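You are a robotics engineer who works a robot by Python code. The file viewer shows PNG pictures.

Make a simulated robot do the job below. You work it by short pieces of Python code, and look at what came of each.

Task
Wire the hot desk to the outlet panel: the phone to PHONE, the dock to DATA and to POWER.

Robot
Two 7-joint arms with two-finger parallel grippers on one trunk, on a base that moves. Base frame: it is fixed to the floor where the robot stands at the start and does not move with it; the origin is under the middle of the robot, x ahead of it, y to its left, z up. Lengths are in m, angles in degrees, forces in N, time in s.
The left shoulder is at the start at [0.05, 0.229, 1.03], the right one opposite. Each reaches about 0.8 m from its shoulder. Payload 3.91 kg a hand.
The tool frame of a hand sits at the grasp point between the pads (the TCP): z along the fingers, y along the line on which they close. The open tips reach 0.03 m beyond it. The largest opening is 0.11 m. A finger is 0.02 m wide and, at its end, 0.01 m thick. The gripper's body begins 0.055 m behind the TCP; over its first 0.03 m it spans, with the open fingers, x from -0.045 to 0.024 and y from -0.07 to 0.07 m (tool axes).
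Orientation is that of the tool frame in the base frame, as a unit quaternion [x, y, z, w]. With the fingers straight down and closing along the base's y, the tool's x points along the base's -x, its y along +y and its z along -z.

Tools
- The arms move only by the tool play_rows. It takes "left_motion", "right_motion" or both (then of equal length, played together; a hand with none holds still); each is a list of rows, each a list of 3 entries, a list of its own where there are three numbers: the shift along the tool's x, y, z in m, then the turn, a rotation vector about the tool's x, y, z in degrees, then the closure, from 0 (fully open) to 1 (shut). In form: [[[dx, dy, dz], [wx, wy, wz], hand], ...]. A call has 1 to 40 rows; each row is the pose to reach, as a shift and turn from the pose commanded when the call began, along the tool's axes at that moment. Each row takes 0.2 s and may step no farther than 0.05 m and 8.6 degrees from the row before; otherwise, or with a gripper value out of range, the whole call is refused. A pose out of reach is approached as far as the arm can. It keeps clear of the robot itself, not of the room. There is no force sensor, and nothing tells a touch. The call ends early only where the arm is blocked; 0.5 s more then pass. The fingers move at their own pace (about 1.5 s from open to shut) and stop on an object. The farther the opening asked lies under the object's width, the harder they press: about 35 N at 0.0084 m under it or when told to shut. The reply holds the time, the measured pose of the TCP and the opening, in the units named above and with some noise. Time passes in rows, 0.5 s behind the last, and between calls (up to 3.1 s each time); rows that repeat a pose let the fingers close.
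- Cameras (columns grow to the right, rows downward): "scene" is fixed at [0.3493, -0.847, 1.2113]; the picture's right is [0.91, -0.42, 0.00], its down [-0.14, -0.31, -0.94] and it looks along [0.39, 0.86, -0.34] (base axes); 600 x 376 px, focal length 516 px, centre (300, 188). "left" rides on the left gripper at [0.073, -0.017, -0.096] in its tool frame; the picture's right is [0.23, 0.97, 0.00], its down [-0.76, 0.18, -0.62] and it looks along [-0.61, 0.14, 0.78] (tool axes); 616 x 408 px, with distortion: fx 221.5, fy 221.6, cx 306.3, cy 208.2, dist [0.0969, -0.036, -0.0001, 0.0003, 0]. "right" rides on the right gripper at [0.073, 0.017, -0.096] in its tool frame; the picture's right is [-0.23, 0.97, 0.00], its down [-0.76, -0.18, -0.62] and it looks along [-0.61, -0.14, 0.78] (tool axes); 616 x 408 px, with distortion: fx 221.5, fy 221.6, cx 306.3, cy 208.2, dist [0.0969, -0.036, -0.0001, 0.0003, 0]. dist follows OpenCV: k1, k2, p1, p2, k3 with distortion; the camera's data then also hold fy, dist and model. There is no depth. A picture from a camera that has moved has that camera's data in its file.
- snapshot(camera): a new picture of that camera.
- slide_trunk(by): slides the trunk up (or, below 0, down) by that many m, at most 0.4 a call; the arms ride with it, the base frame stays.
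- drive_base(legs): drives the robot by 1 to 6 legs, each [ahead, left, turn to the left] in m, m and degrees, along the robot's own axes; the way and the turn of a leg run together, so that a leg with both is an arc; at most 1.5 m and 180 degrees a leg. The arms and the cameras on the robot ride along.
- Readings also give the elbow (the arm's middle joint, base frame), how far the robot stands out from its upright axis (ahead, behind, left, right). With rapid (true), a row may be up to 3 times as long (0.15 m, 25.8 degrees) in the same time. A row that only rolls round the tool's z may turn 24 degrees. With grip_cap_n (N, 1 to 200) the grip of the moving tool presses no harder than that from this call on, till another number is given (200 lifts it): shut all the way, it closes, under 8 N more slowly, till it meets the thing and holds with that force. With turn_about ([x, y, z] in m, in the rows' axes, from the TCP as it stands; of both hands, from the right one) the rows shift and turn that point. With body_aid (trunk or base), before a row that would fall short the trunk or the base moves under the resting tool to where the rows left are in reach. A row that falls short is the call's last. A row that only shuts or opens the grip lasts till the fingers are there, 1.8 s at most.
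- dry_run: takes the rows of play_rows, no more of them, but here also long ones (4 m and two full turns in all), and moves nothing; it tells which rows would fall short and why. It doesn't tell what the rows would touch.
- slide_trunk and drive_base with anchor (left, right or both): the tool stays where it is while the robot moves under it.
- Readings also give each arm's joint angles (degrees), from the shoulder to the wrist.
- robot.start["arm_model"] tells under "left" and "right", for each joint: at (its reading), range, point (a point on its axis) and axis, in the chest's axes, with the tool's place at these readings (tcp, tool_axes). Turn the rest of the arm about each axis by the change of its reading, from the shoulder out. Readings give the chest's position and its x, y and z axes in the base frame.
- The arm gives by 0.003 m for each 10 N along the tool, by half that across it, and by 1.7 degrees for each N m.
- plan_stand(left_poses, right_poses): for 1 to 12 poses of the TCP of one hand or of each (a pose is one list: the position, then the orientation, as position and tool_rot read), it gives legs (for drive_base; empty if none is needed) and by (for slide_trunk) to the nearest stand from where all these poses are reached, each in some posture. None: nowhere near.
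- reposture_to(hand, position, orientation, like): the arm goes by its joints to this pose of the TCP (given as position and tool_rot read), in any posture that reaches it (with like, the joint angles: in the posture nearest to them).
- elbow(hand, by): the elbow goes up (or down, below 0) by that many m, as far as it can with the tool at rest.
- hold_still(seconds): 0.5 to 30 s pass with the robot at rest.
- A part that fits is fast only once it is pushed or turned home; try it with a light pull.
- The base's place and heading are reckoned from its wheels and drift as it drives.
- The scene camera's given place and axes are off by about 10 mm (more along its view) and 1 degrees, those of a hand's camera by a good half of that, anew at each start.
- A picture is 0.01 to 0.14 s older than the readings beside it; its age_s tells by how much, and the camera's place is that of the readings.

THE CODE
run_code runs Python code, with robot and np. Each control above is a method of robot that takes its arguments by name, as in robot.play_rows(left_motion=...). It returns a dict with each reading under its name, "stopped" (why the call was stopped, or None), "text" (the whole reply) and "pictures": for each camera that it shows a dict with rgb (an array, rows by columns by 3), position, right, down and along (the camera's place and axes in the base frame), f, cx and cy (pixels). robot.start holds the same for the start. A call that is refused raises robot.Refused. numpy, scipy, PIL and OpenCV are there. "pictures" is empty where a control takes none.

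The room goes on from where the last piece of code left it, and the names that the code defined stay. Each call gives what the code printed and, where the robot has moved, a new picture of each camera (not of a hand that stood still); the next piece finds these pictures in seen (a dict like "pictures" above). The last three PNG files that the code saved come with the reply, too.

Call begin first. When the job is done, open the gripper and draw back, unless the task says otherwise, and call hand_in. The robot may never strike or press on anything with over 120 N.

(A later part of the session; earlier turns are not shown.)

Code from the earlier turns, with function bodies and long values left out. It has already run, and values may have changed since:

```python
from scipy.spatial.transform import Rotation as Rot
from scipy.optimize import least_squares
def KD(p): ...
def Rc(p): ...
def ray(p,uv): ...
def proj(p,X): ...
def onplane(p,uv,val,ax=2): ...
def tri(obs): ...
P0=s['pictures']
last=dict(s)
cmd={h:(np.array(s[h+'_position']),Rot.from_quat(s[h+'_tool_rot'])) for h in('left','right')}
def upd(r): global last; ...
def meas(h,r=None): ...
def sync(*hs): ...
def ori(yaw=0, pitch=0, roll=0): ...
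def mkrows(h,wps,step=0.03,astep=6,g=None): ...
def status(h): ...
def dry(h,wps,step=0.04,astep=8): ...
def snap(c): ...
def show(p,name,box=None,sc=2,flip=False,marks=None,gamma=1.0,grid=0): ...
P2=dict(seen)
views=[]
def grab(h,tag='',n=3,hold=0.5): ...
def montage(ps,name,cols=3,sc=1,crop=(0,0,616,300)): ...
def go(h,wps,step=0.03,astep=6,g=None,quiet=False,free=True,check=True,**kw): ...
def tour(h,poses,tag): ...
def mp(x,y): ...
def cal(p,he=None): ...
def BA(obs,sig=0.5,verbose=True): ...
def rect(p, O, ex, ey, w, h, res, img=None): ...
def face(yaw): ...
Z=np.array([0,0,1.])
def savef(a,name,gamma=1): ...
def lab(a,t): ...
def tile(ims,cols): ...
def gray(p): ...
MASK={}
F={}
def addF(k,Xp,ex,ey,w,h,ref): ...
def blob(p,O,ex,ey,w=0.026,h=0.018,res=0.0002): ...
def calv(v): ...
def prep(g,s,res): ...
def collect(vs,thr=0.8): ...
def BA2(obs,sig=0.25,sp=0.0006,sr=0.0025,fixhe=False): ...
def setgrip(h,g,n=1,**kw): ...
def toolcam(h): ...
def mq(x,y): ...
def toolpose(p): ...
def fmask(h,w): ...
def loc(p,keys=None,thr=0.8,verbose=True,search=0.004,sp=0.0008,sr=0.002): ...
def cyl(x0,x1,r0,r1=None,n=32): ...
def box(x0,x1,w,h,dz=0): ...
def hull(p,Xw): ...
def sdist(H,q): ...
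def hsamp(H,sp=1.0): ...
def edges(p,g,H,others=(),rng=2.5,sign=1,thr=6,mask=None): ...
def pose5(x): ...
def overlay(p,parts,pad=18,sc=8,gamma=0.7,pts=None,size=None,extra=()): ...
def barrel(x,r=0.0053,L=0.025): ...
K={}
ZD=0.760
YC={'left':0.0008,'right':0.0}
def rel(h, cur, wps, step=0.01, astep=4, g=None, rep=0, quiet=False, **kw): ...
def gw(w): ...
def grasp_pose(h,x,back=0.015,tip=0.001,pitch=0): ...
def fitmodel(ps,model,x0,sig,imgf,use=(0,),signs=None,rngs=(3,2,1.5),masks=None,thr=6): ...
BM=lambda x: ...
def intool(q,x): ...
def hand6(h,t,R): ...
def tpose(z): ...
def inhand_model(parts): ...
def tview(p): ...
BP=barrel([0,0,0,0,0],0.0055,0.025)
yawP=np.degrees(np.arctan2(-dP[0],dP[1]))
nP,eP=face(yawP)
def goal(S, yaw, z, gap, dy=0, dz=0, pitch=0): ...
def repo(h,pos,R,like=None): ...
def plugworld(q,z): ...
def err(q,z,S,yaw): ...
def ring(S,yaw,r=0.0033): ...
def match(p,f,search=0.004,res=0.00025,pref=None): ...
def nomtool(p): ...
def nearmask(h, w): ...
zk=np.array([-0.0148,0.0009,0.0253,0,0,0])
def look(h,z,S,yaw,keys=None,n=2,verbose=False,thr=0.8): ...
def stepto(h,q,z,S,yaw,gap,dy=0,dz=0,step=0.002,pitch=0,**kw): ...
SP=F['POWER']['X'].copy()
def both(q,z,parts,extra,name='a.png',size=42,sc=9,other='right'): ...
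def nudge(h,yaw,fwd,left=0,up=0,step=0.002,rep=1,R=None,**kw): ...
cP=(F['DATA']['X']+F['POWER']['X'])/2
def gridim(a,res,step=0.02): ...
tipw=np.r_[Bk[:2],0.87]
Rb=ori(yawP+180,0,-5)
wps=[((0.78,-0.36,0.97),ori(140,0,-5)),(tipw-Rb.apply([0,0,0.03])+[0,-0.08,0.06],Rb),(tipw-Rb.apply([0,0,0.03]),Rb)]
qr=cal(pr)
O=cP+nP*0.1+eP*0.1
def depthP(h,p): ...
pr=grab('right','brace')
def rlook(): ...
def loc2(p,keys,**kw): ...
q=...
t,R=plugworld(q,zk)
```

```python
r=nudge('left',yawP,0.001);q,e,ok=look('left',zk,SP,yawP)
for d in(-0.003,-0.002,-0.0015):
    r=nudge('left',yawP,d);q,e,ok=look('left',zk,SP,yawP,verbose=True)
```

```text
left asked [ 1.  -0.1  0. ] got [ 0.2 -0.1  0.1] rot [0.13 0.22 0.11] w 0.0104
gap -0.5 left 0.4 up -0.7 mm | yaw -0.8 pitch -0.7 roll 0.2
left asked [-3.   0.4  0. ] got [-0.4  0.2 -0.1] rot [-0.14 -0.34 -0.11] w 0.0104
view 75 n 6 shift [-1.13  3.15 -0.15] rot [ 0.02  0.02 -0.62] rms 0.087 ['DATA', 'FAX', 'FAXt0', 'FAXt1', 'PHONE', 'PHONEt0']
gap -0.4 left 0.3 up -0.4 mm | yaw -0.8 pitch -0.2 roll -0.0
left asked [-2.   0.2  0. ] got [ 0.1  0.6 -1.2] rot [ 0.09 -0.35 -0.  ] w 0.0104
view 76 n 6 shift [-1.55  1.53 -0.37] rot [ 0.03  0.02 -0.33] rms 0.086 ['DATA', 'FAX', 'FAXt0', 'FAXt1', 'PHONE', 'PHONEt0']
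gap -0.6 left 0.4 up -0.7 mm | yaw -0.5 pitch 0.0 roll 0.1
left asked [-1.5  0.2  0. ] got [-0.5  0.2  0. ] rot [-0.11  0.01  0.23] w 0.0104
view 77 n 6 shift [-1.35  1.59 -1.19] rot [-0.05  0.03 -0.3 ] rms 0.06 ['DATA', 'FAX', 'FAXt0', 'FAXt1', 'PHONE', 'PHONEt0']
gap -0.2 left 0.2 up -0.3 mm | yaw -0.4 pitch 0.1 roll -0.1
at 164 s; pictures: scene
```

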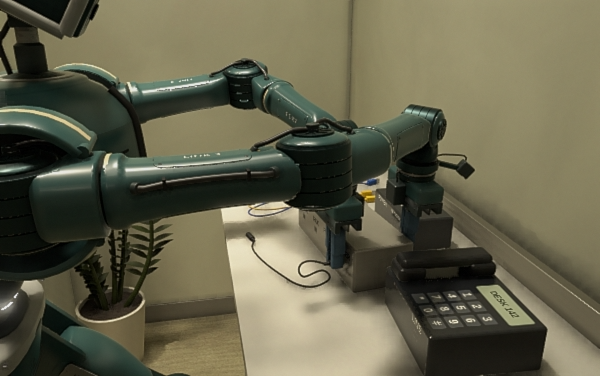

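```python
nudge('left',yawP,0.0007)
setgrip('left',gw(0.028))
nudge('right',yawP,0.005)
nudge('left',yawP,-0.004,0,0.05,step=0.01)
nudge('right',yawP,0,-0.03,0.12,step=0.02)
go('right',[((0.72,-0.40,0.99),ori(110,0))])
setgrip('left',gw(0.07))
go('left',[((0.69,-0.10,0.87),ori(-15,15))])
p=grab('left','chk');q=loc(p,search=0.006,sp=0.003,sr=0.004,keys=['DATA','FAX','PHONE','POWER'])
show(p,'a.png',(150,0,616,280),3,True);
```

```text
left asked [ 0.7 -0.1  0. ] got [ 0.  -0.1  0. ] rot [ 0.11 -0.01  0.  ] w 0.0104
left width 0.0279 None
right asked [ 5.  -0.6  0. ] got [ 4.5 -1.5  1.9] rot [0.01 0.11 0.  ] w 0.0003
left asked [-4.   0.5 50. ] got [-7.5  2.2 49.9] rot [0.01 0.11 0.11] w 0.0279
right asked [ -3.5 -29.8 120. ] got [ -5.3 -30.  117.9] rot [0. 0. 0.] w 0.0003
right t 172.4 pos [ 0.7221 -0.3997  0.9905] err mm [2.1 0.3 0.5] rot err [-0.  -0.   0.2] w 0.0003 J [111.8, 46.5, -94.7, 85.9, -75.8, 101.9, 99.7]
left width 0.07 None
left t 174.4 pos [ 0.6924 -0.0999  0.8703] err mm [2.4 0.1 0.3] rot err [-0.2 -0.5 -0.2] w 0.07 J [107.3, 20.9, -103.6, 112.3, -93.4, 76.0, -93.0]
view 78 n 8 shift [ 0.34  0.98 -1.33] rot [-0.07  0.01 -0.28] rms 0.046 ['DATA', 'DATAt0', 'DATAt1', 'FAX', 'FAXt0', 'PHONE', 'PHONEt1', 'POWERt0']
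at 175 s; pictures: scene, right, left, a.png
```

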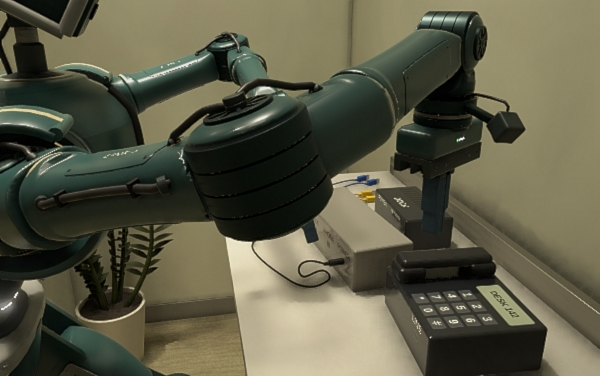

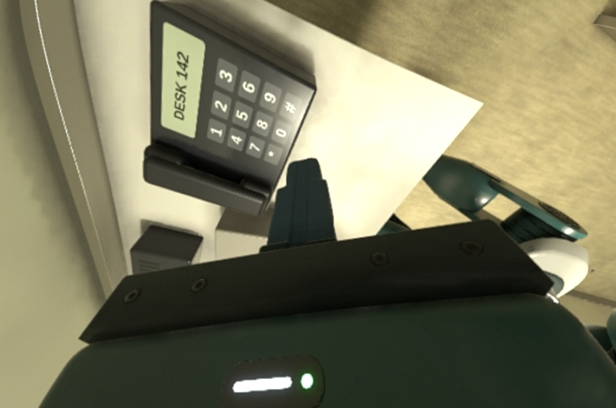

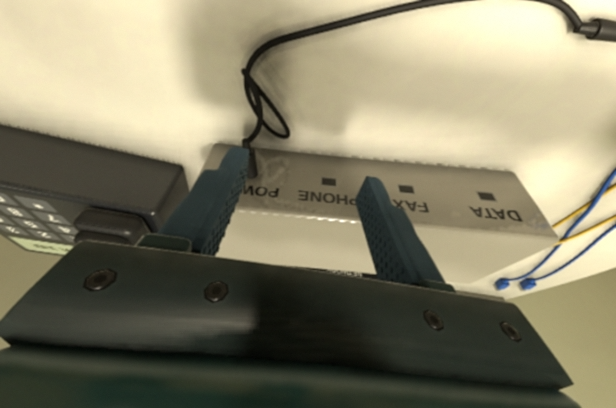

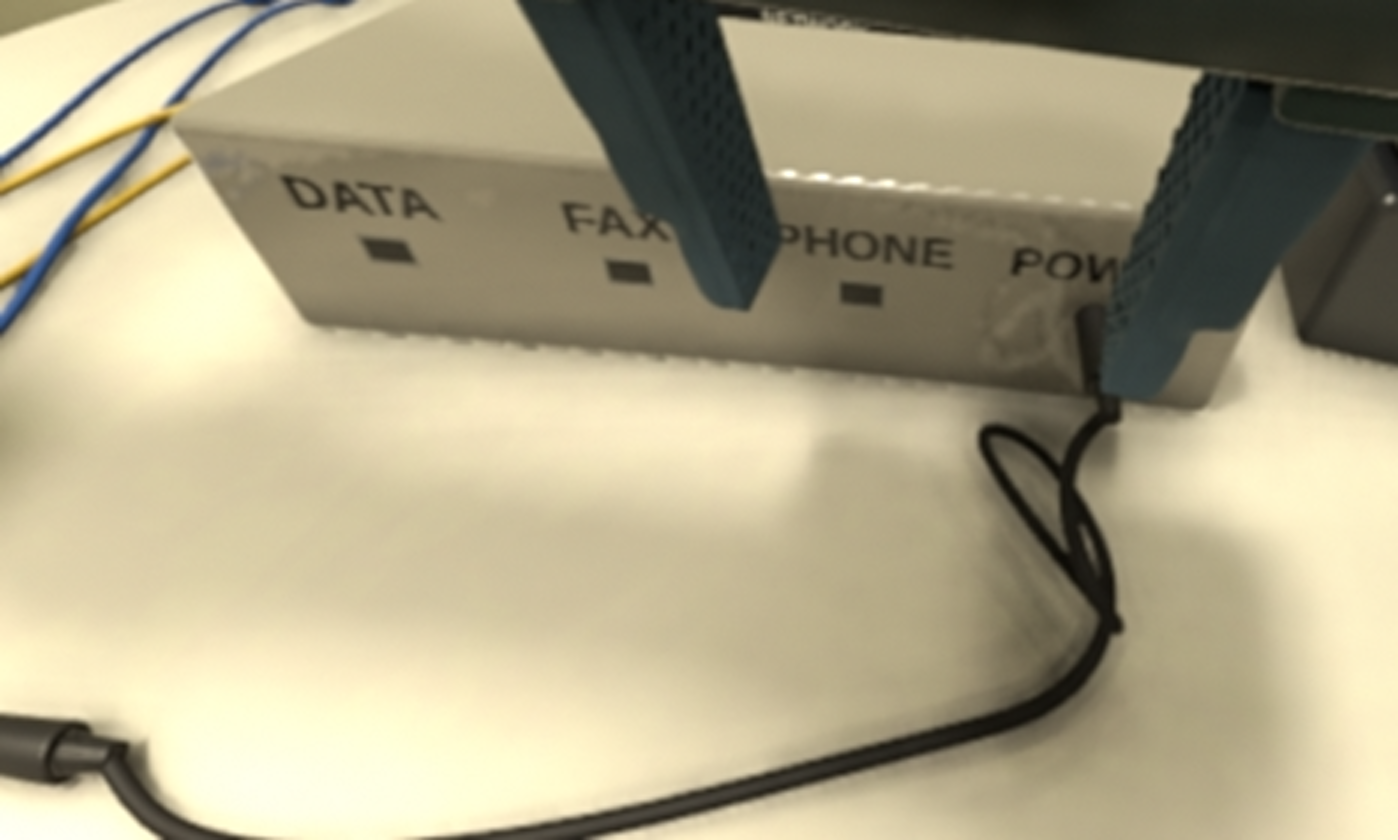

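```python
S2=P2['scene']
show(S2,'a.png',(0,130,300,376),5,False,grid=20,gamma=0.7)
# scene camera in the present frame, from the known features
Xs=np.array([F['PHONE']['X'],F['POWER']['X'],np.r_[(cP+eP*0.148)[:2],0.838],np.r_[(cP-eP*0.148)[:2],0.838],np.r_[(cP+eP*0.148+nP*0.109)[:2],0.838],np.r_[(cP-eP*0.148+nP*0.109)[:2],0.838]])
print(proj(S2,Xs)-np.array([(327.5,243.7),(341.7,261),(352,251),(299,193),(412,242.5),(346,187)]))
for nm,uv in dict(chestfront=(152,185),chestlow=(140,200),waist=(45,290),knee=(150,368),knee2=(190,376)).items():
    print(nm,onplane(S2,uv,-0.05,1),onplane(S2,uv,-0.15,1))
for v,uv in((45,(370,192)),(45,(505,3)),(15,(501,23)),(15,(200,8))): print(onplane(calv(v),uv,ZD))
```

```text
[[-3.1568 -2.1872]
 [-3.1531 -2.4732]
 [-2.9833 -2.1615]
 [-4.2664 -3.5285]
 [-2.7436 -2.5618]
 [-3.6707 -2.6938]]
chestfront [ 0.4565 -0.05    0.9408] [ 0.443  -0.15    0.9747]
chestlow [ 0.4358 -0.05    0.9187] [ 0.425  -0.15    0.9554]
waist [ 0.2812 -0.05    0.7948] [ 0.2897 -0.15    0.8471]
knee [ 0.4209 -0.05    0.602 ] [ 0.412  -0.15    0.6784]
knee2 [ 0.4894 -0.05    0.561 ] [ 0.4718 -0.15    0.6426]
[0.6103 0.1205 0.76  ]
[ 0.5782 -0.0176  0.76  ]
[0.69   0.4601 0.76  ]
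[0.6181 0.1654 0.76  ]
at 175 s; pictures: a.png
```

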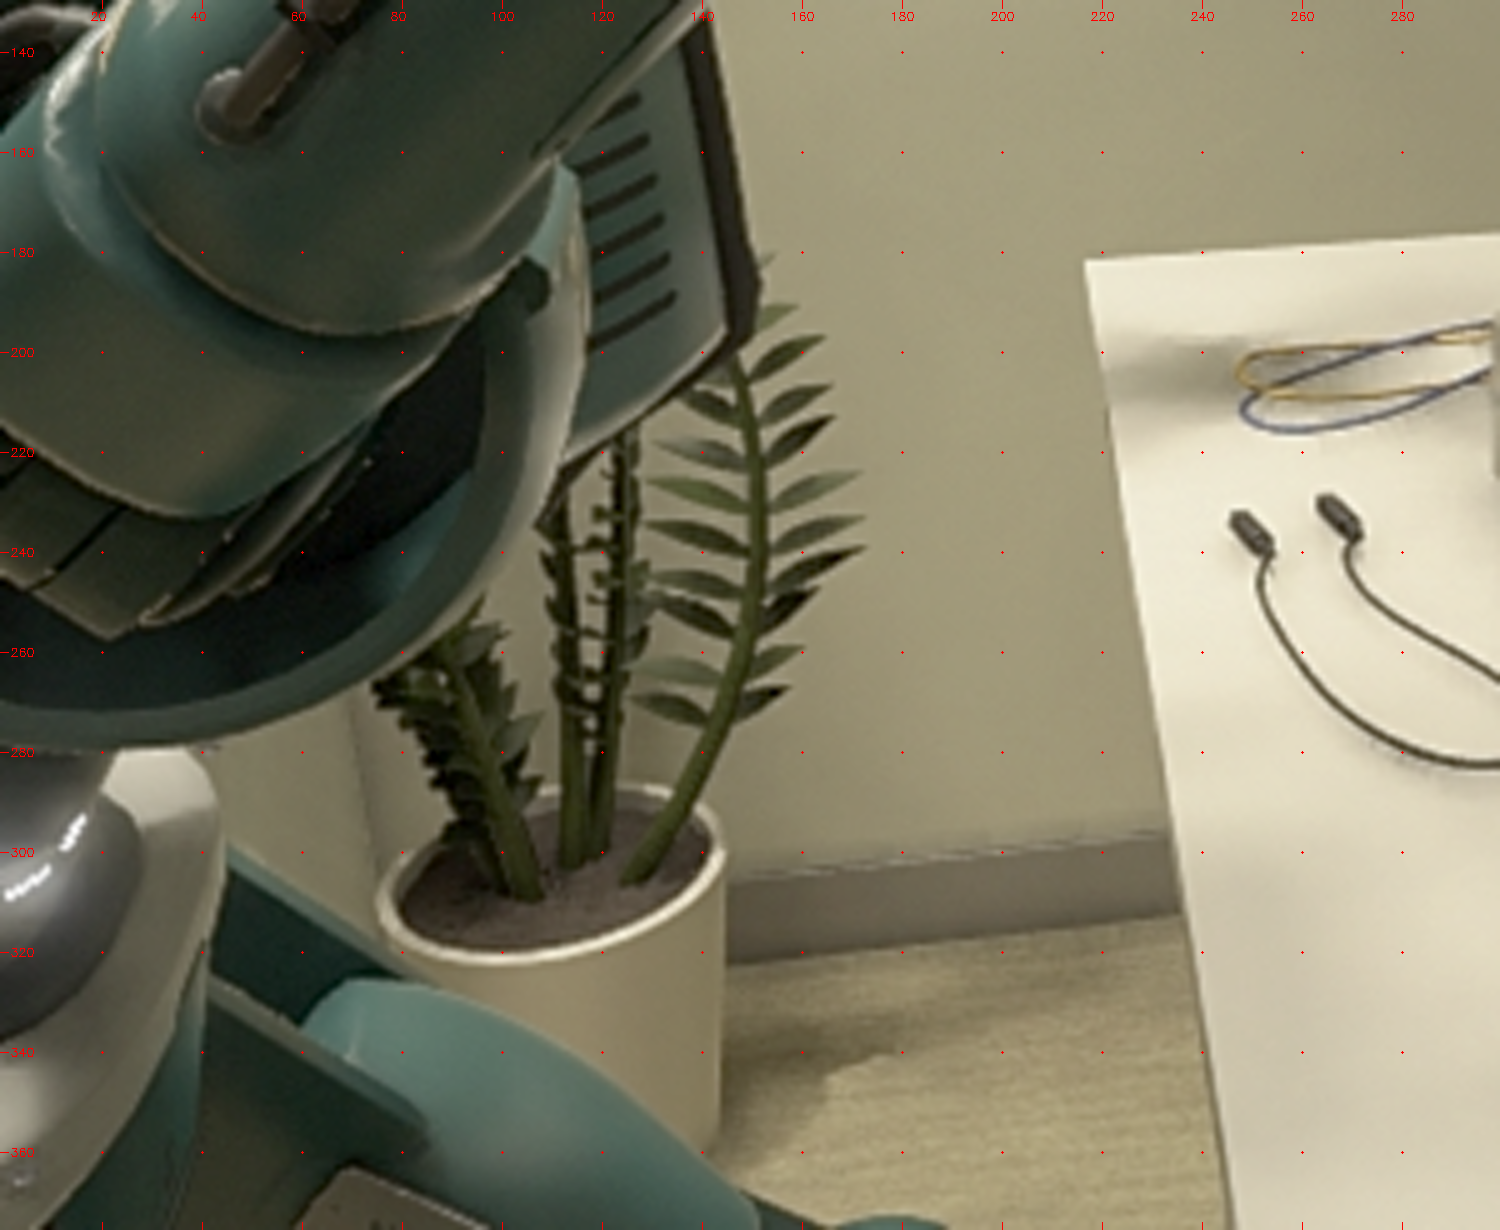

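```python
for nm,p_,uv,z in(('legR',P0['right'],(265,113),0),('legL',P0['right'],(425,112),0),('legL',P0['left'],(324,130),0),('legR',P0['left'],(146,38),0),('cornerR',P0['right'],(207,179),0.76),('basefront',P0['right'],(284,6),0.15)):
    print(nm,onplane(p_,uv,z))
print(last['stands out'])
setgrip('left',gw(0.035))
go('left',[((0.68,0.0,0.88),ori(30,5)),((0.65,0.07,0.83),ori(91,0))])
p=grab('left','k1');q=loc(p,search=0.005,sp=0.0012)
x,info=fitmodel([q],BM,K['k1'][:5],[.003,.003,.0002,4,.2],gray,rngs=(5,3,2,1.5));print(x,info['med'],info['n'])
savef(overlay(q,BM(x),size=60,sc=7),'a.png')
```

```text
legR [ 0.5459 -0.3905  0.    ]
legL [0.7377 0.4137 0.    ]
legL [0.723  0.4041 0.    ]
legR [ 0.5455 -0.3956  0.    ]
cornerR [ 0.4806 -0.4024  0.76  ]
basefront [ 0.1971 -0.1683  0.15  ]
[0.558, 0.295, 0.38, 0.505]
left width 0.0349 None
left t 179.8 pos [0.6489 0.0704 0.8306] err mm [-1.1  0.4  0.6] rot err [-0.1  0.1  0.5] w 0.0349 J [108.4, 51.9, -112.5, 129.8, -86.2, 76.9, -3.1]
view 79 n 3 shift [0.53 1.09 0.65] rot [ 0.03 -0.03 -0.02] rms 0.062 ['DATA', 'DATAt0', 'DATAt1']
[ 0.6502  0.0892  0.7657 91.0933 -0.4625] 0.189 74
at 180 s; pictures: scene, left, a.png
```

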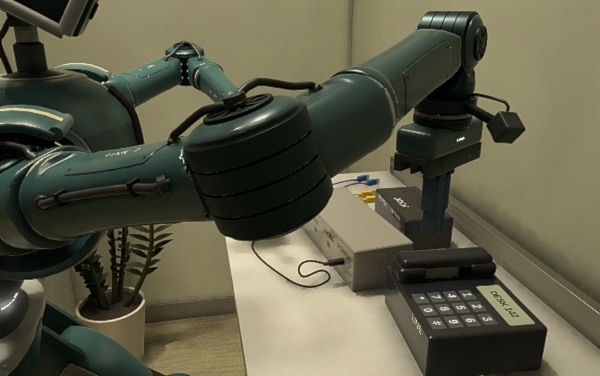

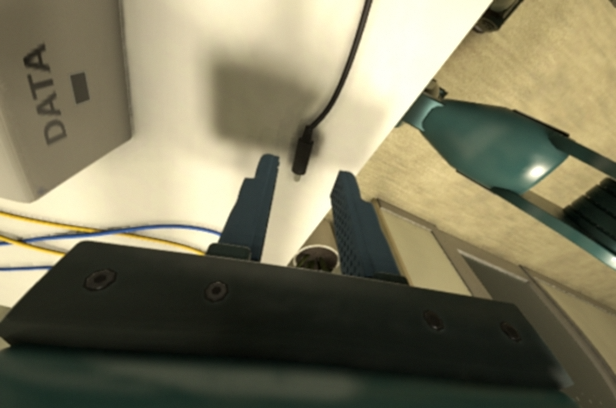

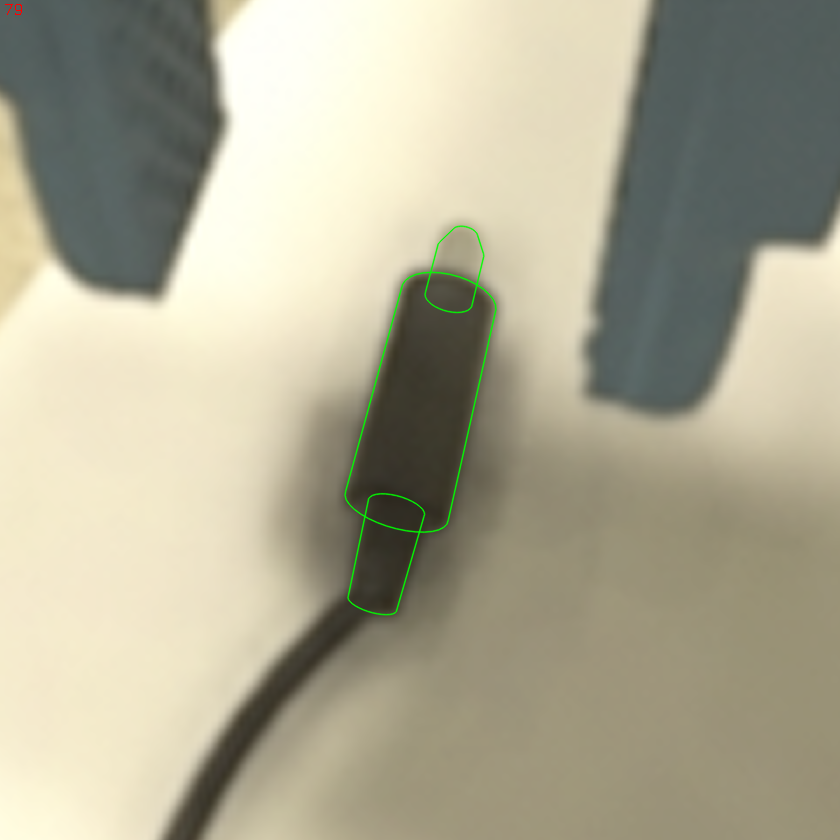

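```python
YC['left']=0.0009
gp,gR=grasp_pose('left',x)
rel('left',toolpose(q),[(gp+[0,0,0.015],gR),(gp+[0,0,0.004],gR)],step=0.008,rep=1)
setgrip('left',gw(0.026))
p=grab('left','k1');q=loc(p,search=0.005,sp=0.0012)
x,info=fitmodel([q],BM,K['k1'][:5],[.003,.003,.0002,4,.2],gray);print(x,info['med'],info['n'])
gp,gR=grasp_pose('left',x);tp,tR=toolpose(q);print((gp-tp)*1e3,(gR*tR.inv()).as_rotvec(degrees=True))
rel('left',(tp,tR),[(gp,tR)],step=0.003,rep=1)
p=grab('left','k1');q=loc(p,search=0.005,sp=0.0012)
x,info=fitmodel([q],BM,K['k1'][:5],[.003,.003,.0002,4,.2],gray);z0=hand6('left',*intool(q,x));print(z0)
setgrip('left',1.0)
p=grab('left','k1g');q=loc(p,search=0.005,sp=0.0012);print(hand6('left',*intool(q,x)))
go('left',[((0.655,0.07,0.84),ori(91,0))],step=0.015)
p=grab('left','k1g');tv=tview(p)
z0[1]=0.0009;z0[3]=0;z0[5]=0
z,info=fitmodel([tv],inhand_model(BP),z0,[.001,.0005,.0003,0.5,1.0,.01],gray,use=(0,2),masks=[nearmask('left',0.0104)],rngs=(2,1.5),thr=8);print(z,info['med'],info['n'])
savef(np.hstack([overlay(tv,inhand_model(BP)(z),size=42,sc=9,gamma=0.5),overlay(tview(views[48]),inhand_model(BP)(zk),size=42,sc=9,gamma=0.5)]),'a.png')
```

```text
left asked [  1.8   1.5 -36.7] got [  2.    1.6 -37.2] rot [ 0.16  0.   -0.16] w 0.0349
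left width 0.0262 None
no features
[ 0.6493  0.089   0.7656 91.3233 -0.4194] 0.335 88
[-0.4601 -0.0078 -2.7213] [-0.1105 -0.1358  0.3119]
left asked [-0.5 -0.  -2.7] got [ 0.2 -0.9 -1.5] rot [0. 0. 0.] w 0.0262
no features
[-0.0157  0.0011  0.026   0.2364 -0.4467 -0.033 ]
left width 0.0105 None
no features
[-0.0156  0.0011  0.026   0.2313 -0.4496 -0.0384]
left t 186.7 pos [0.6532 0.0715 0.8398] err mm [-1.8  1.5 -0.2] rot err [ 0.1  0.1 -0. ] w 0.0105 J [109.0, 52.0, -111.6, 128.8, -84.7, 77.9, -4.7]
[-0.0153  0.001   0.0259 -0.0463 -0.0185 -0.    ] 0.351 46
at 187 s; pictures: scene, left, a.png
```

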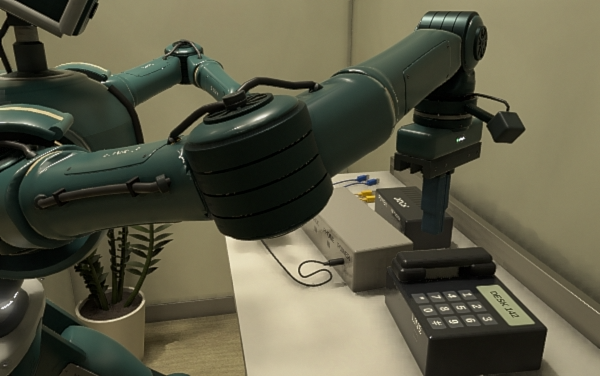

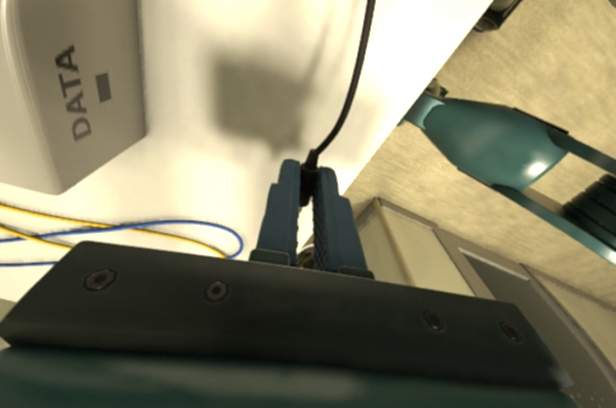

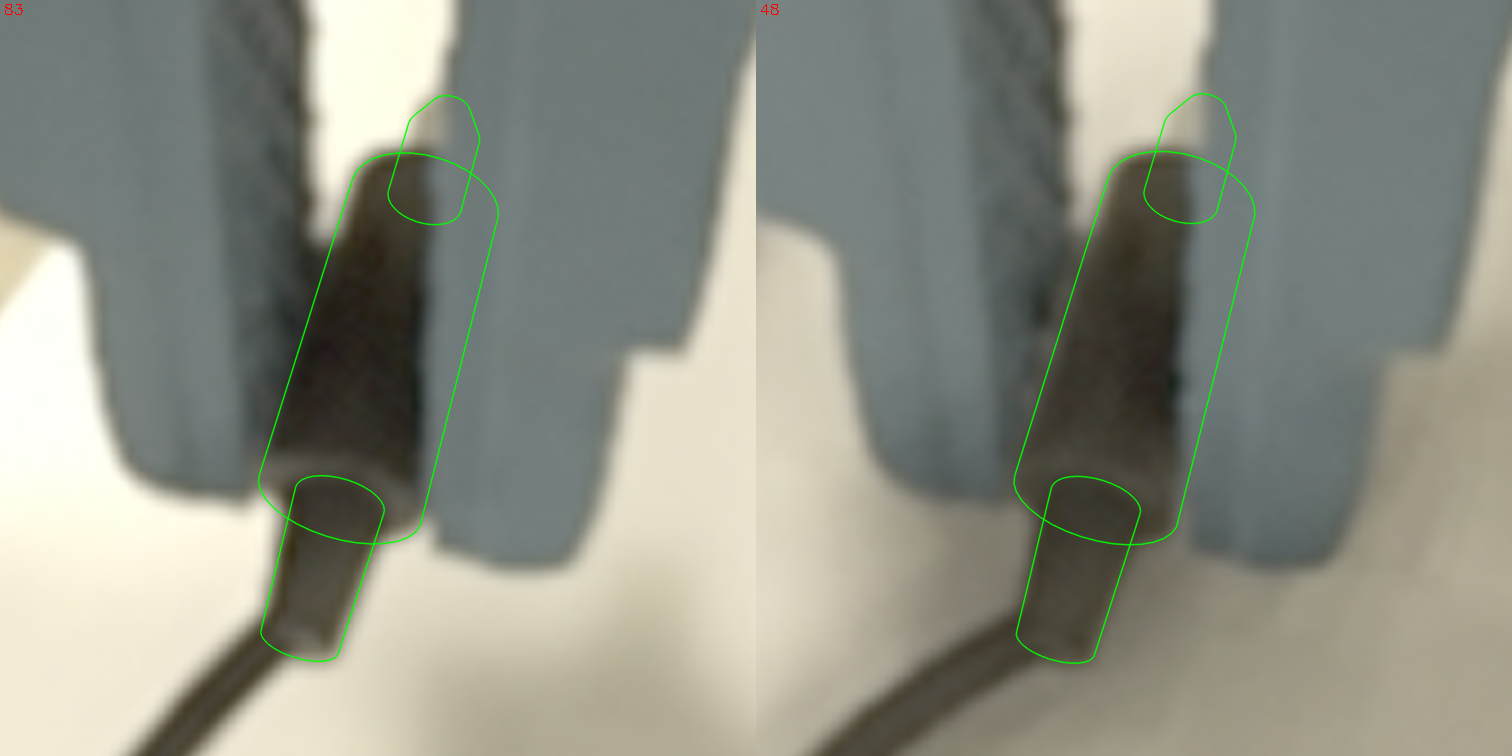

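```python
zk=np.array([-0.0149,0.0010,0.0255,0,0,0])
go('left',[((0.68,0.05,0.92),ori(70,0)),((0.72,0.0,1.0),ori(30,0)),((0.75,-0.04,1.05),ori(0,0))],step=0.015)
show(snap('scene'),'a.png',(200,0,500,330),4);
```

```text
left t 191.3 pos [ 0.7494 -0.0417  1.0493] err mm [-0.6 -1.7 -0.7] rot err [ 0.  -0.1 -0.1] w 0.0105 J [116.8, 24.6, -89.7, 83.9, -66.7, 103.6, -107.6]
at 191 s; pictures: scene, left, a.png
```

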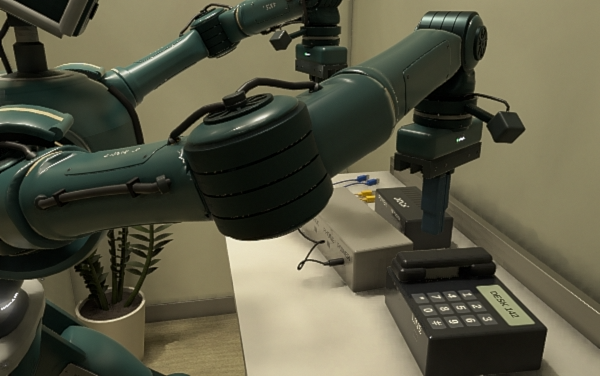

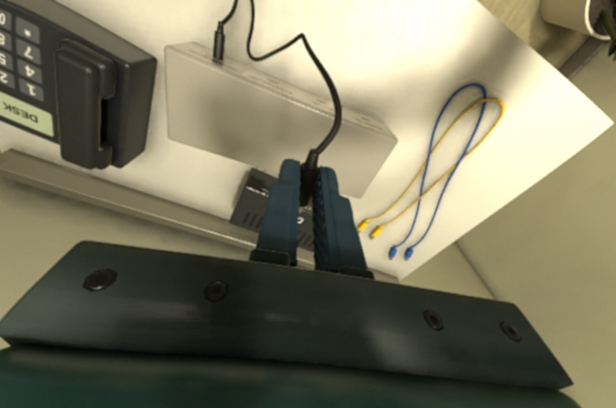

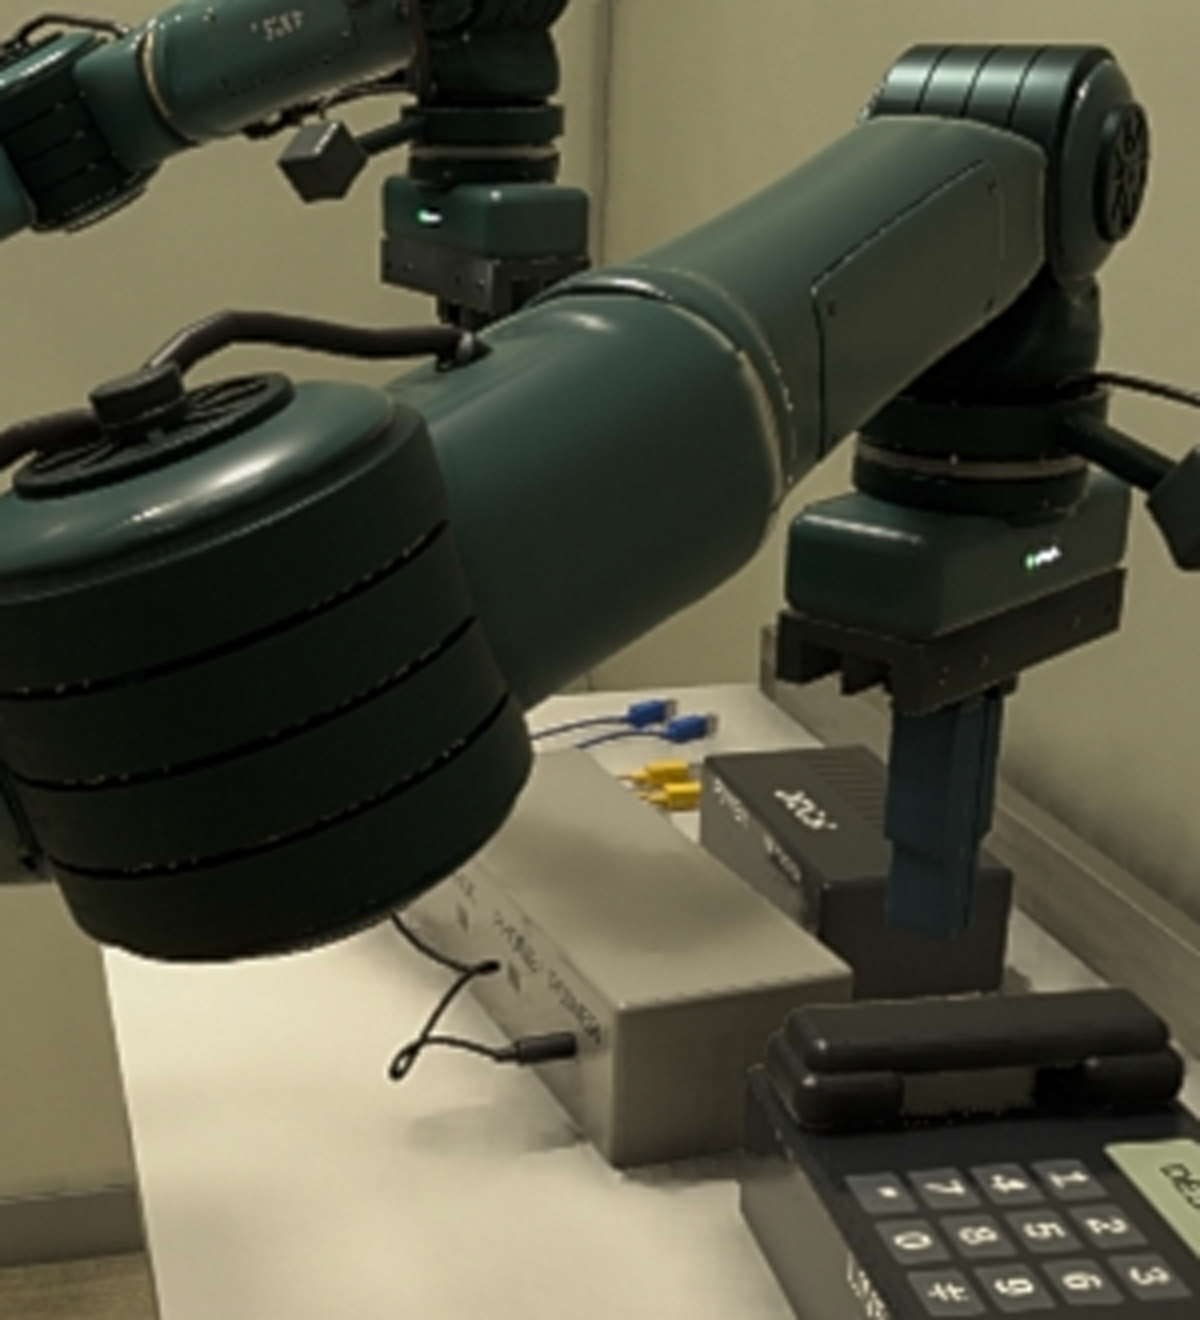

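```python
go('left',[((0.80,-0.08,1.10),ori(-5,0)),((0.84,-0.08,1.12),ori(-10,5))],step=0.015)
go('right',[((0.76,-0.42,1.0),ori(120,0))])
print(last['robot x, y, heading'])
r=upd(robot.drive_base(legs=[[0.155,0.085,6]],anchor='both'));print(r['text']);sync()
```

```text
left t 193.5 pos [ 0.8407 -0.0782  1.1211] err mm [0.7 1.8 1.1] rot err [ 0.1 -0.1  0.2] w 0.0105 J [121.3, 4.0, -94.4, 39.9, -71.0, 108.4, -141.5]
right t 194.5 pos [ 0.7608 -0.4195  0.9996] err mm [ 0.8  0.5 -0.4] rot err [ 0.2  0.1 -0. ] w 0.0003 J [111.5, 40.7, -96.0, 71.7, -76.7, 102.7, 81.4]
[0.2797, -0.0491, -9.9]
time_s: 198.7
left_position: [0.8444, -0.0763, 1.12]
left_tool_rot: [0.084, 0.996, -0.003, 0.044]
left_grip_width: 0.0105
left_joint angles: [127.3, 0.1, -86.4, 69.0, -60.2, 103.6, -111.6]
left_elbow: [0.7599, 0.2045, 1.2183]
right_position: [0.7653, -0.4169, 0.9986]
right_tool_rot: [0.867, -0.498, -0.001, -0.001]
right_grip_width: 0.0003
right_joint angles: [118.7, 82.0, -90.6, 109.7, -75.8, 114.5, 86.5]
right_elbow: [0.5163, -0.5214, 1.0586]
trunk travel left (down, up): [-0.25, 0.253]
robot x, y, heading: [0.4486, 0.0134, -4.1]
stands out: [0.444, 0.295, 0.295, 0.593]
chest position: [0.4481, 0.0183, 1.0309]
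chest axes: [[0.9973, -0.0739, 0.0001], [0.0739, 0.9973, 0.0003], [-0.0001, -0.0003, 1.0]]
at 199 s; pictures: scene, right, left
```

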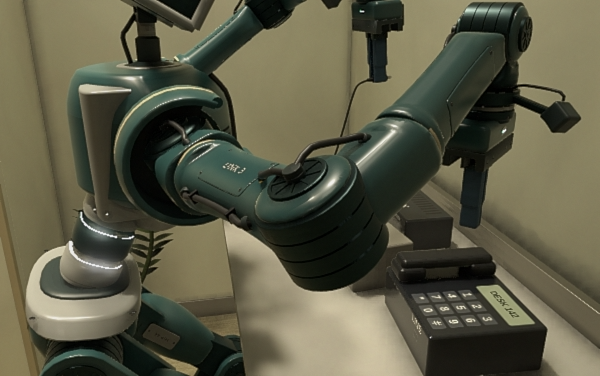

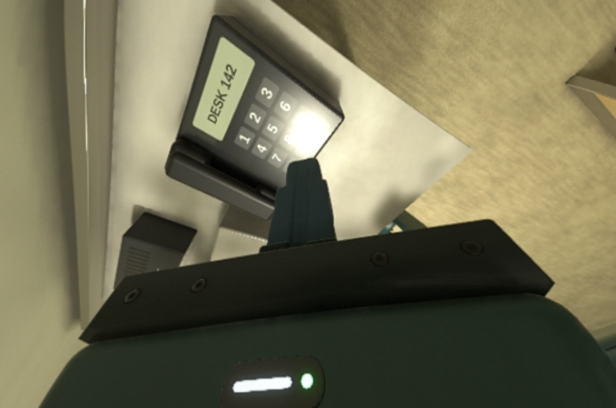

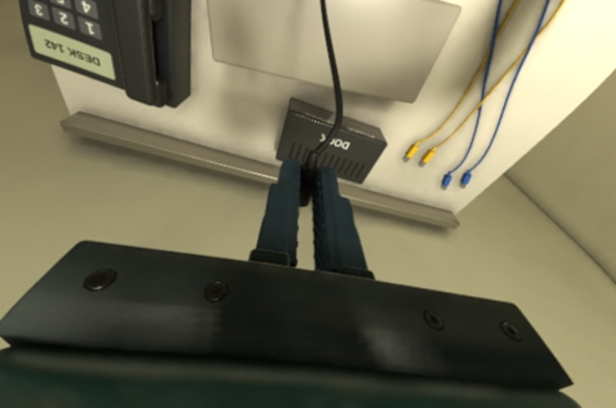

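```python
WT=[np.zeros(3),Rot.identity()]   # reading frame -> model frame
def meas(h,r=None):
    r=r or last
    return WT[0]+WT[1].apply(np.array(r[h+'_position'])),WT[1]*Rot.from_quat(r[h+'_tool_rot'])
def tomodel(p):
    p=dict(p);p['position']=WT[0]+WT[1].apply(p['position'])
    for k in('right','down','along'): p[k]=WT[1].apply(p[k])
    return p
def grab(h,tag='',n=3,hold=0.5):
    if hold: upd(robot.hold_still(seconds=hold))
    ims=[]
    for i in range(n):
        p=snap(h);ims.append(p['rgb'].astype(np.float32))
    p=tomodel(p);p['f32']=np.mean(ims,0);p['rgb']=np.clip(p['f32'].round(),0,255).astype(np.uint8)
    p['hand']=h;p['tag']=tag;p['tp'],p['tR']=meas(h);p['w']=last[h+'_grip_width'];p['J']=last[h+'_joint angles'];p['id']=len(views)
    views.append(p);gray(p);p['mask']=fmask(h,p['w']);return p
def repo(h,pos,R,like=None):
    kw={} if like is None else dict(like=[float(a) for a in like])
    pp=WT[1].inv().apply(np.array(pos)-WT[0]);RR=WT[1].inv()*R
    r=upd(robot.reposture_to(hand=h,position=[float(a) for a in pp],orientation=[float(a) for a in RR.as_quat()],**kw))
    if r['stopped']: print(r['text'])
    cmd[h]=(np.array(pos),R);status(h);sync(h);return r
# freeze the reference patches
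for k,f in F.items():
    if 'Xref' not in f:
        pr=calv(f['ref']);n=np.cross(f['ex'],f['ey']);o,dd=ray(pr,f['uv']);f['Xref']=o+dd*((f['X']-o)@n)/(dd@n);f['exr']=f['ex'].copy();f['eyr']=f['ey'].copy();f['X0']=f['X'].copy()
PANEL=('DATA','FAX','PHONE','POWER');DOCK=('DPW','NET','O0','O1','vent');PHN=('LINE','key')
def shiftcam(q,x,c):
    # rigid world motion of the camera: rotation about c, then translation
    R=Rot.from_rotvec(x[3:]);q=dict(q);q['position']=c+R.apply(q['position']-c)+x[:3]
    for k in('right','down','along'): q[k]=R.apply(q[k])
    return q
def planar(ps,keys,search=0.012,thr=0.75):
    ks=[k for k in F if k.startswith(tuple(keys))];c=np.mean([F[k]['X'] for k in ks],0);x=np.zeros(6)
    for s_ in(search,0.004):
        o=[]
        for j,p in enumerate(ps):
            q=shiftcam(cal(p),x,c)
            for k in ks:
                m=match(q,F[k],search=s_)
                if m is not None and m[1]>thr: o.append((j,k,m[0]))
        def f(y):
            xx=np.r_[y[0],y[1],y[3],0,0,y[2]];vp=y[4:].reshape(-1,6);qs=[shiftcam(cal(cal(p),vp[j]),xx,c) for j,p in enumerate(ps)]
            return np.r_[np.concatenate([(proj(qs[j],F[k]['X'])[0]-uv)/0.25 for j,k,uv in o]),(vp/np.array([.0006]*3+[.0012]*3)).ravel(),y[3]/0.0005,y[:2]/0.02,y[2]/0.05]
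        sol=least_squares(f,np.r_[x[0],x[1],x[5],x[2],np.zeros(6*len(ps))],loss='soft_l1',f_scale=2,x_scale=1e-3);y=sol.x;x=np.r_[y[0],y[1],y[3],0,0,y[2]]
    print('n',len(o),'camera shift mm',(x[:3]*1e3).round(2),'yaw',np.degrees(x[5]).round(2),'med px',(np.median(np.abs(sol.fun[:2*len(o)]))*0.25).round(3))
    return x,c
def fixdrift(x,c):
    R=Rot.from_rotvec(x[3:]);WT[0]=c+R.apply(WT[0]-c)+x[:3];WT[1]=R*WT[1];sync()
def moveobj(keys,x,c):
    R=Rot.from_rotvec(x[3:]).inv();t=np.r_[x[:2],0]
    for k,f in F.items():
        if k.startswith(tuple(keys)):
            f['X']=c+R.apply(f['X']-t-c);f['ex']=R.apply(f['ex']);f['ey']=R.apply(f['ey'])
go('left',[((0.87,-0.03,1.02),ori(-14,3)),((0.885,0.03,0.94),ori(-14,0))],step=0.015)
pa=grab('left','dr')
go('left',[((0.895,0.035,0.885),ori(-14,0))],step=0.015)
pb=grab('left','dr')
x,c=planar([pa,pb],DOCK)
```

```text
left t 202.7 pos [0.887  0.0306 0.9401] err mm [2.  0.6 0.1] rot err [0.  0.  0.2] w 0.0105 J [109.5, 21.9, -96.2, 95.7, -71.9, 89.5, -117.0]
left t 204.5 pos [0.8952 0.0348 0.8861] err mm [ 0.2 -0.2  1.1] rot err [0.  0.  0.2] w 0.0105 J [105.2, 22.4, -100.6, 96.9, -76.5, 83.8, -117.3]
n 5 camera shift mm [-3.75 -3.   -0.15] yaw -0.02 med px 0.131
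at 205 s; pictures: scene, left
```

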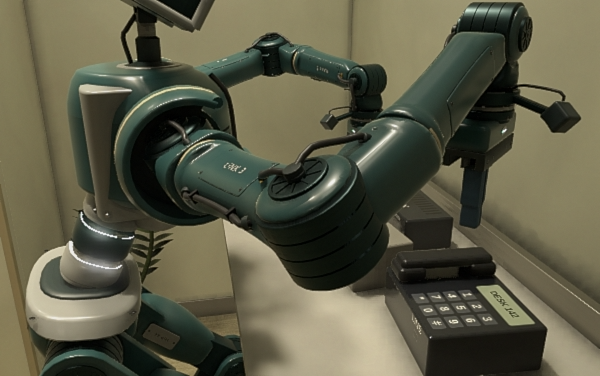

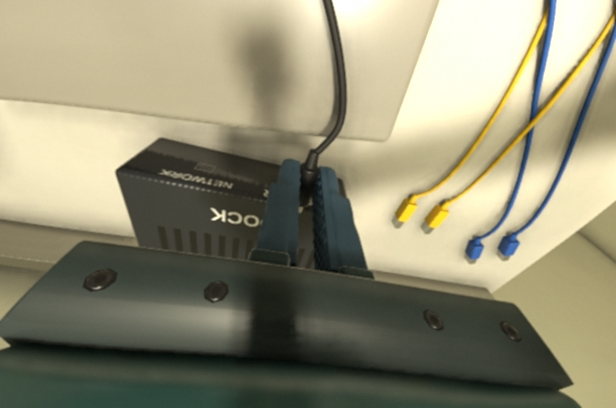

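```python
fixdrift(x,c)
yawD=-14.37;nD,eD=face(yawD);yawH=-16.03;nH,eH=face(yawH)
cD=(F['DPWt']['X']+F['NETt']['X'])/2
for k in('DPWt','NETt','NET','DPW'): print(k,(F[k]['X']-cD)@nD,(F[k]['X']-cD)@eD,F[k]['X'][2])
cD[2]=0.799
def avgrect(vs,O,ex,ey,w,h,res,hp=0.003):
    S=0;Wt=0
    for v in vs:
        p=calv(v);g,u,vv=rect(p,O,ex,ey,w,h,res,gray(p));ok=(u>1)&(u<614)&(vv>1)&(vv<406)
        ok&=p.get('mask',MASK[p['hand']])[np.clip(vv,0,407).astype(int),np.clip(u,0,615).astype(int)]==0
        g=np.log(np.maximum(g,5));S=S+g*ok;Wt=Wt+ok
    return S/np.maximum(Wt,1)
def norm(a,lo=1,hi=99.5):
    l,h=np.percentile(a,[lo,hi]);return np.repeat(np.clip((a-l)/(h-l)*255,0,255)[...,None],3,2).astype(np.float32)
a=avgrect([1,2,26,27,28,3,5,39,40],cD,eD,Z,0.2,0.08,0.000125)
savef(gridim(norm(a,1,92),0.000125,0.01),'a.png')
ims=[]
for O_,e_,vs in((cD-eD*0.04,eD,[1,2,26,28,27,39,40]),(cD+eD*0.04,eD,[1,2,26,28,27,5,39,40]),(np.r_[F['LINE']['X'][:2],0.799],eH,[16,17,18,20,24])):
    ims.append(gridim(norm(avgrect(vs,O_,e_,Z,0.024,0.02,0.00005)),0.00005,0.002))
savef(np.hstack(ims),'b.png')
```

```text
DPWt 5.427763127926249e-06 -0.03991889452299411 0.8145668500907828
NETt -5.427763127926249e-06 0.03991889452299411 0.8172648436052797
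NET 0.0002890053996337321 0.03974796775128139 0.7979945608808284
DPW -0.00015978391746675593 -0.041250832485602996 0.7977150236235
at 205 s; pictures: a.png, b.png
```

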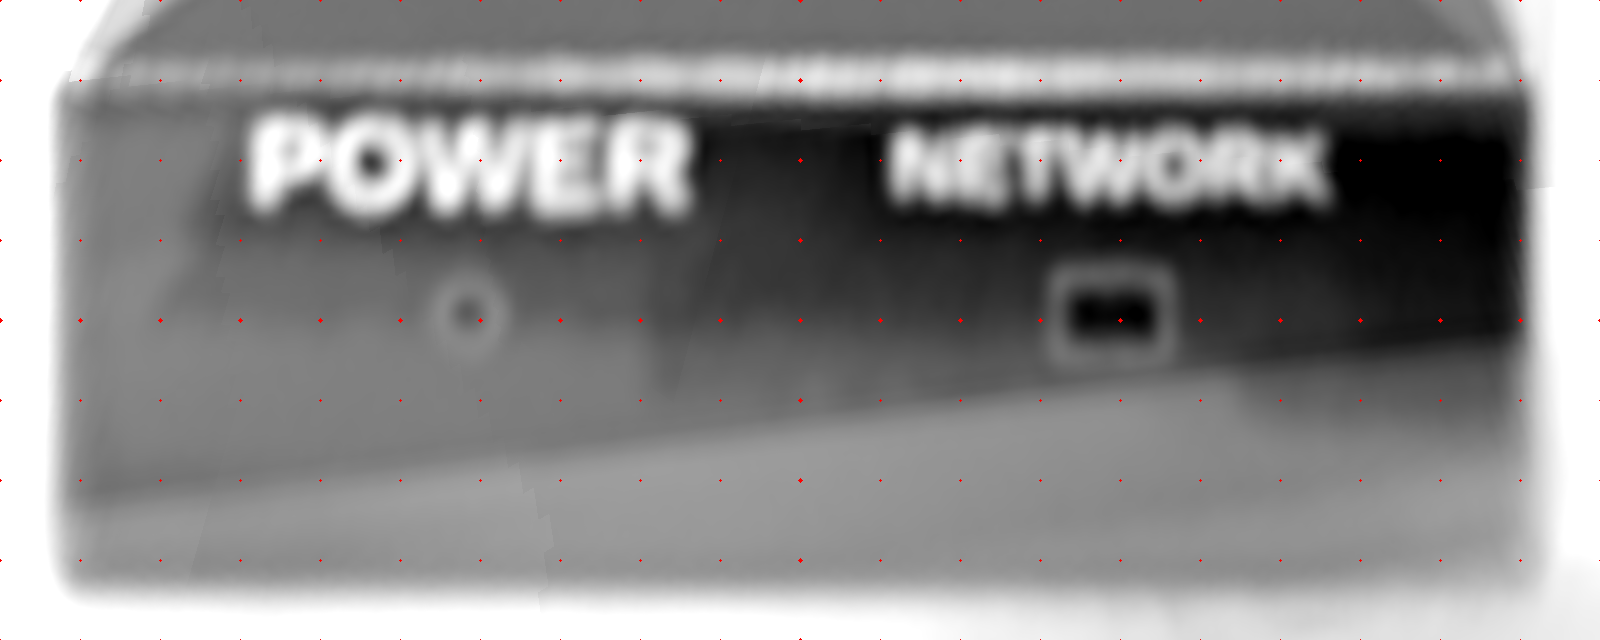

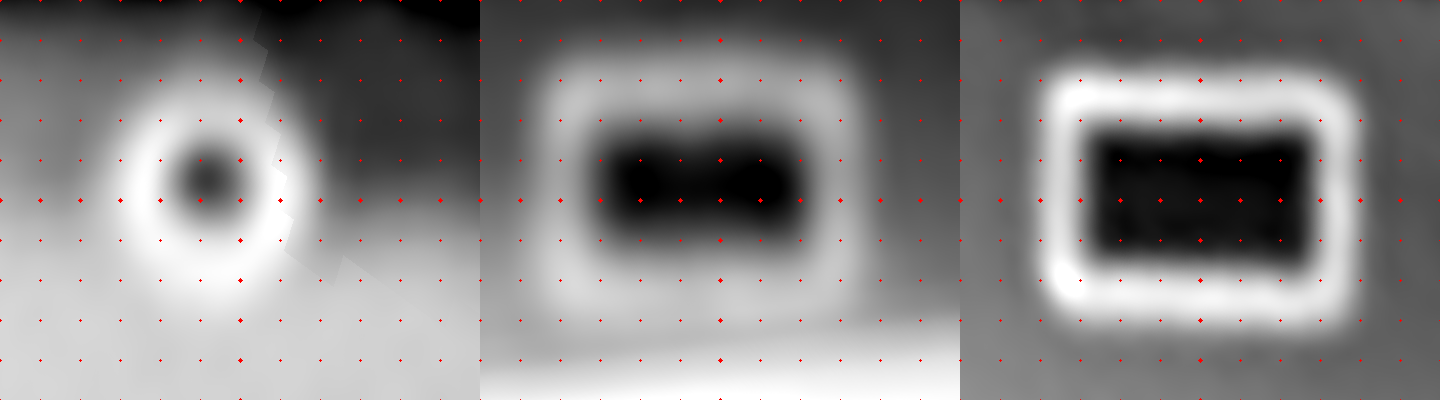

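```python
SOCK={'DPW':cD-eD*0.0414+Z*0.0006,'NET':cD+eD*0.039+Z*0.0005,'LINE':np.r_[F['LINE']['X'][:2],0.7992]+eH*0.0001}
for k in('DATA','PHONE','POWER'): SOCK[k]=F[k]['X'].copy()
def addF2(k,Xp,ex,ey,w,h,ref):
    addF(k,Xp,ex,ey,w,h,ref);f=F[k];f['Xref']=f['X'].copy();f['exr']=ex.copy();f['eyr']=ey.copy();f['X0']=f['X'].copy()
for k in SOCK: addF2(k+'_S',SOCK[k],eP if k in('DATA','PHONE','POWER') else (eH if k=='LINE' else eD),Z,0.02,0.016,0);F[k+'_S']['virtual']=True
_match=match
def match(p,f,**kw): return None if f.get('virtual') else _match(p,f,**kw)
for j,o in enumerate((0.019,0.039,0.059)): addF2('NETw%d'%j,cD+eD*o+Z*0.0185,eD,Z,0.022,0.012,26)
for j,o in enumerate((-0.061,-0.041,-0.021)): addF2('DPWw%d'%j,cD+eD*o+Z*0.018,eD,Z,0.022,0.014,26)
ims=[lab(gridim(rect(calv(v),(1.0,0.235,0.768),[0,-1,0],[1,0,0],0.2,0.16,0.0003)[0],0.0003,0.01),v) for v in(0,1,2,28,pb['id'],14)]
savef(tile(ims,3),'a.png',0.9)
```

```text
at 205 s; pictures: none, as the robot has not moved
```

```python
savef(tile(ims,2),'b.png',0.9)
```

```text
at 205 s; pictures: b.png
```

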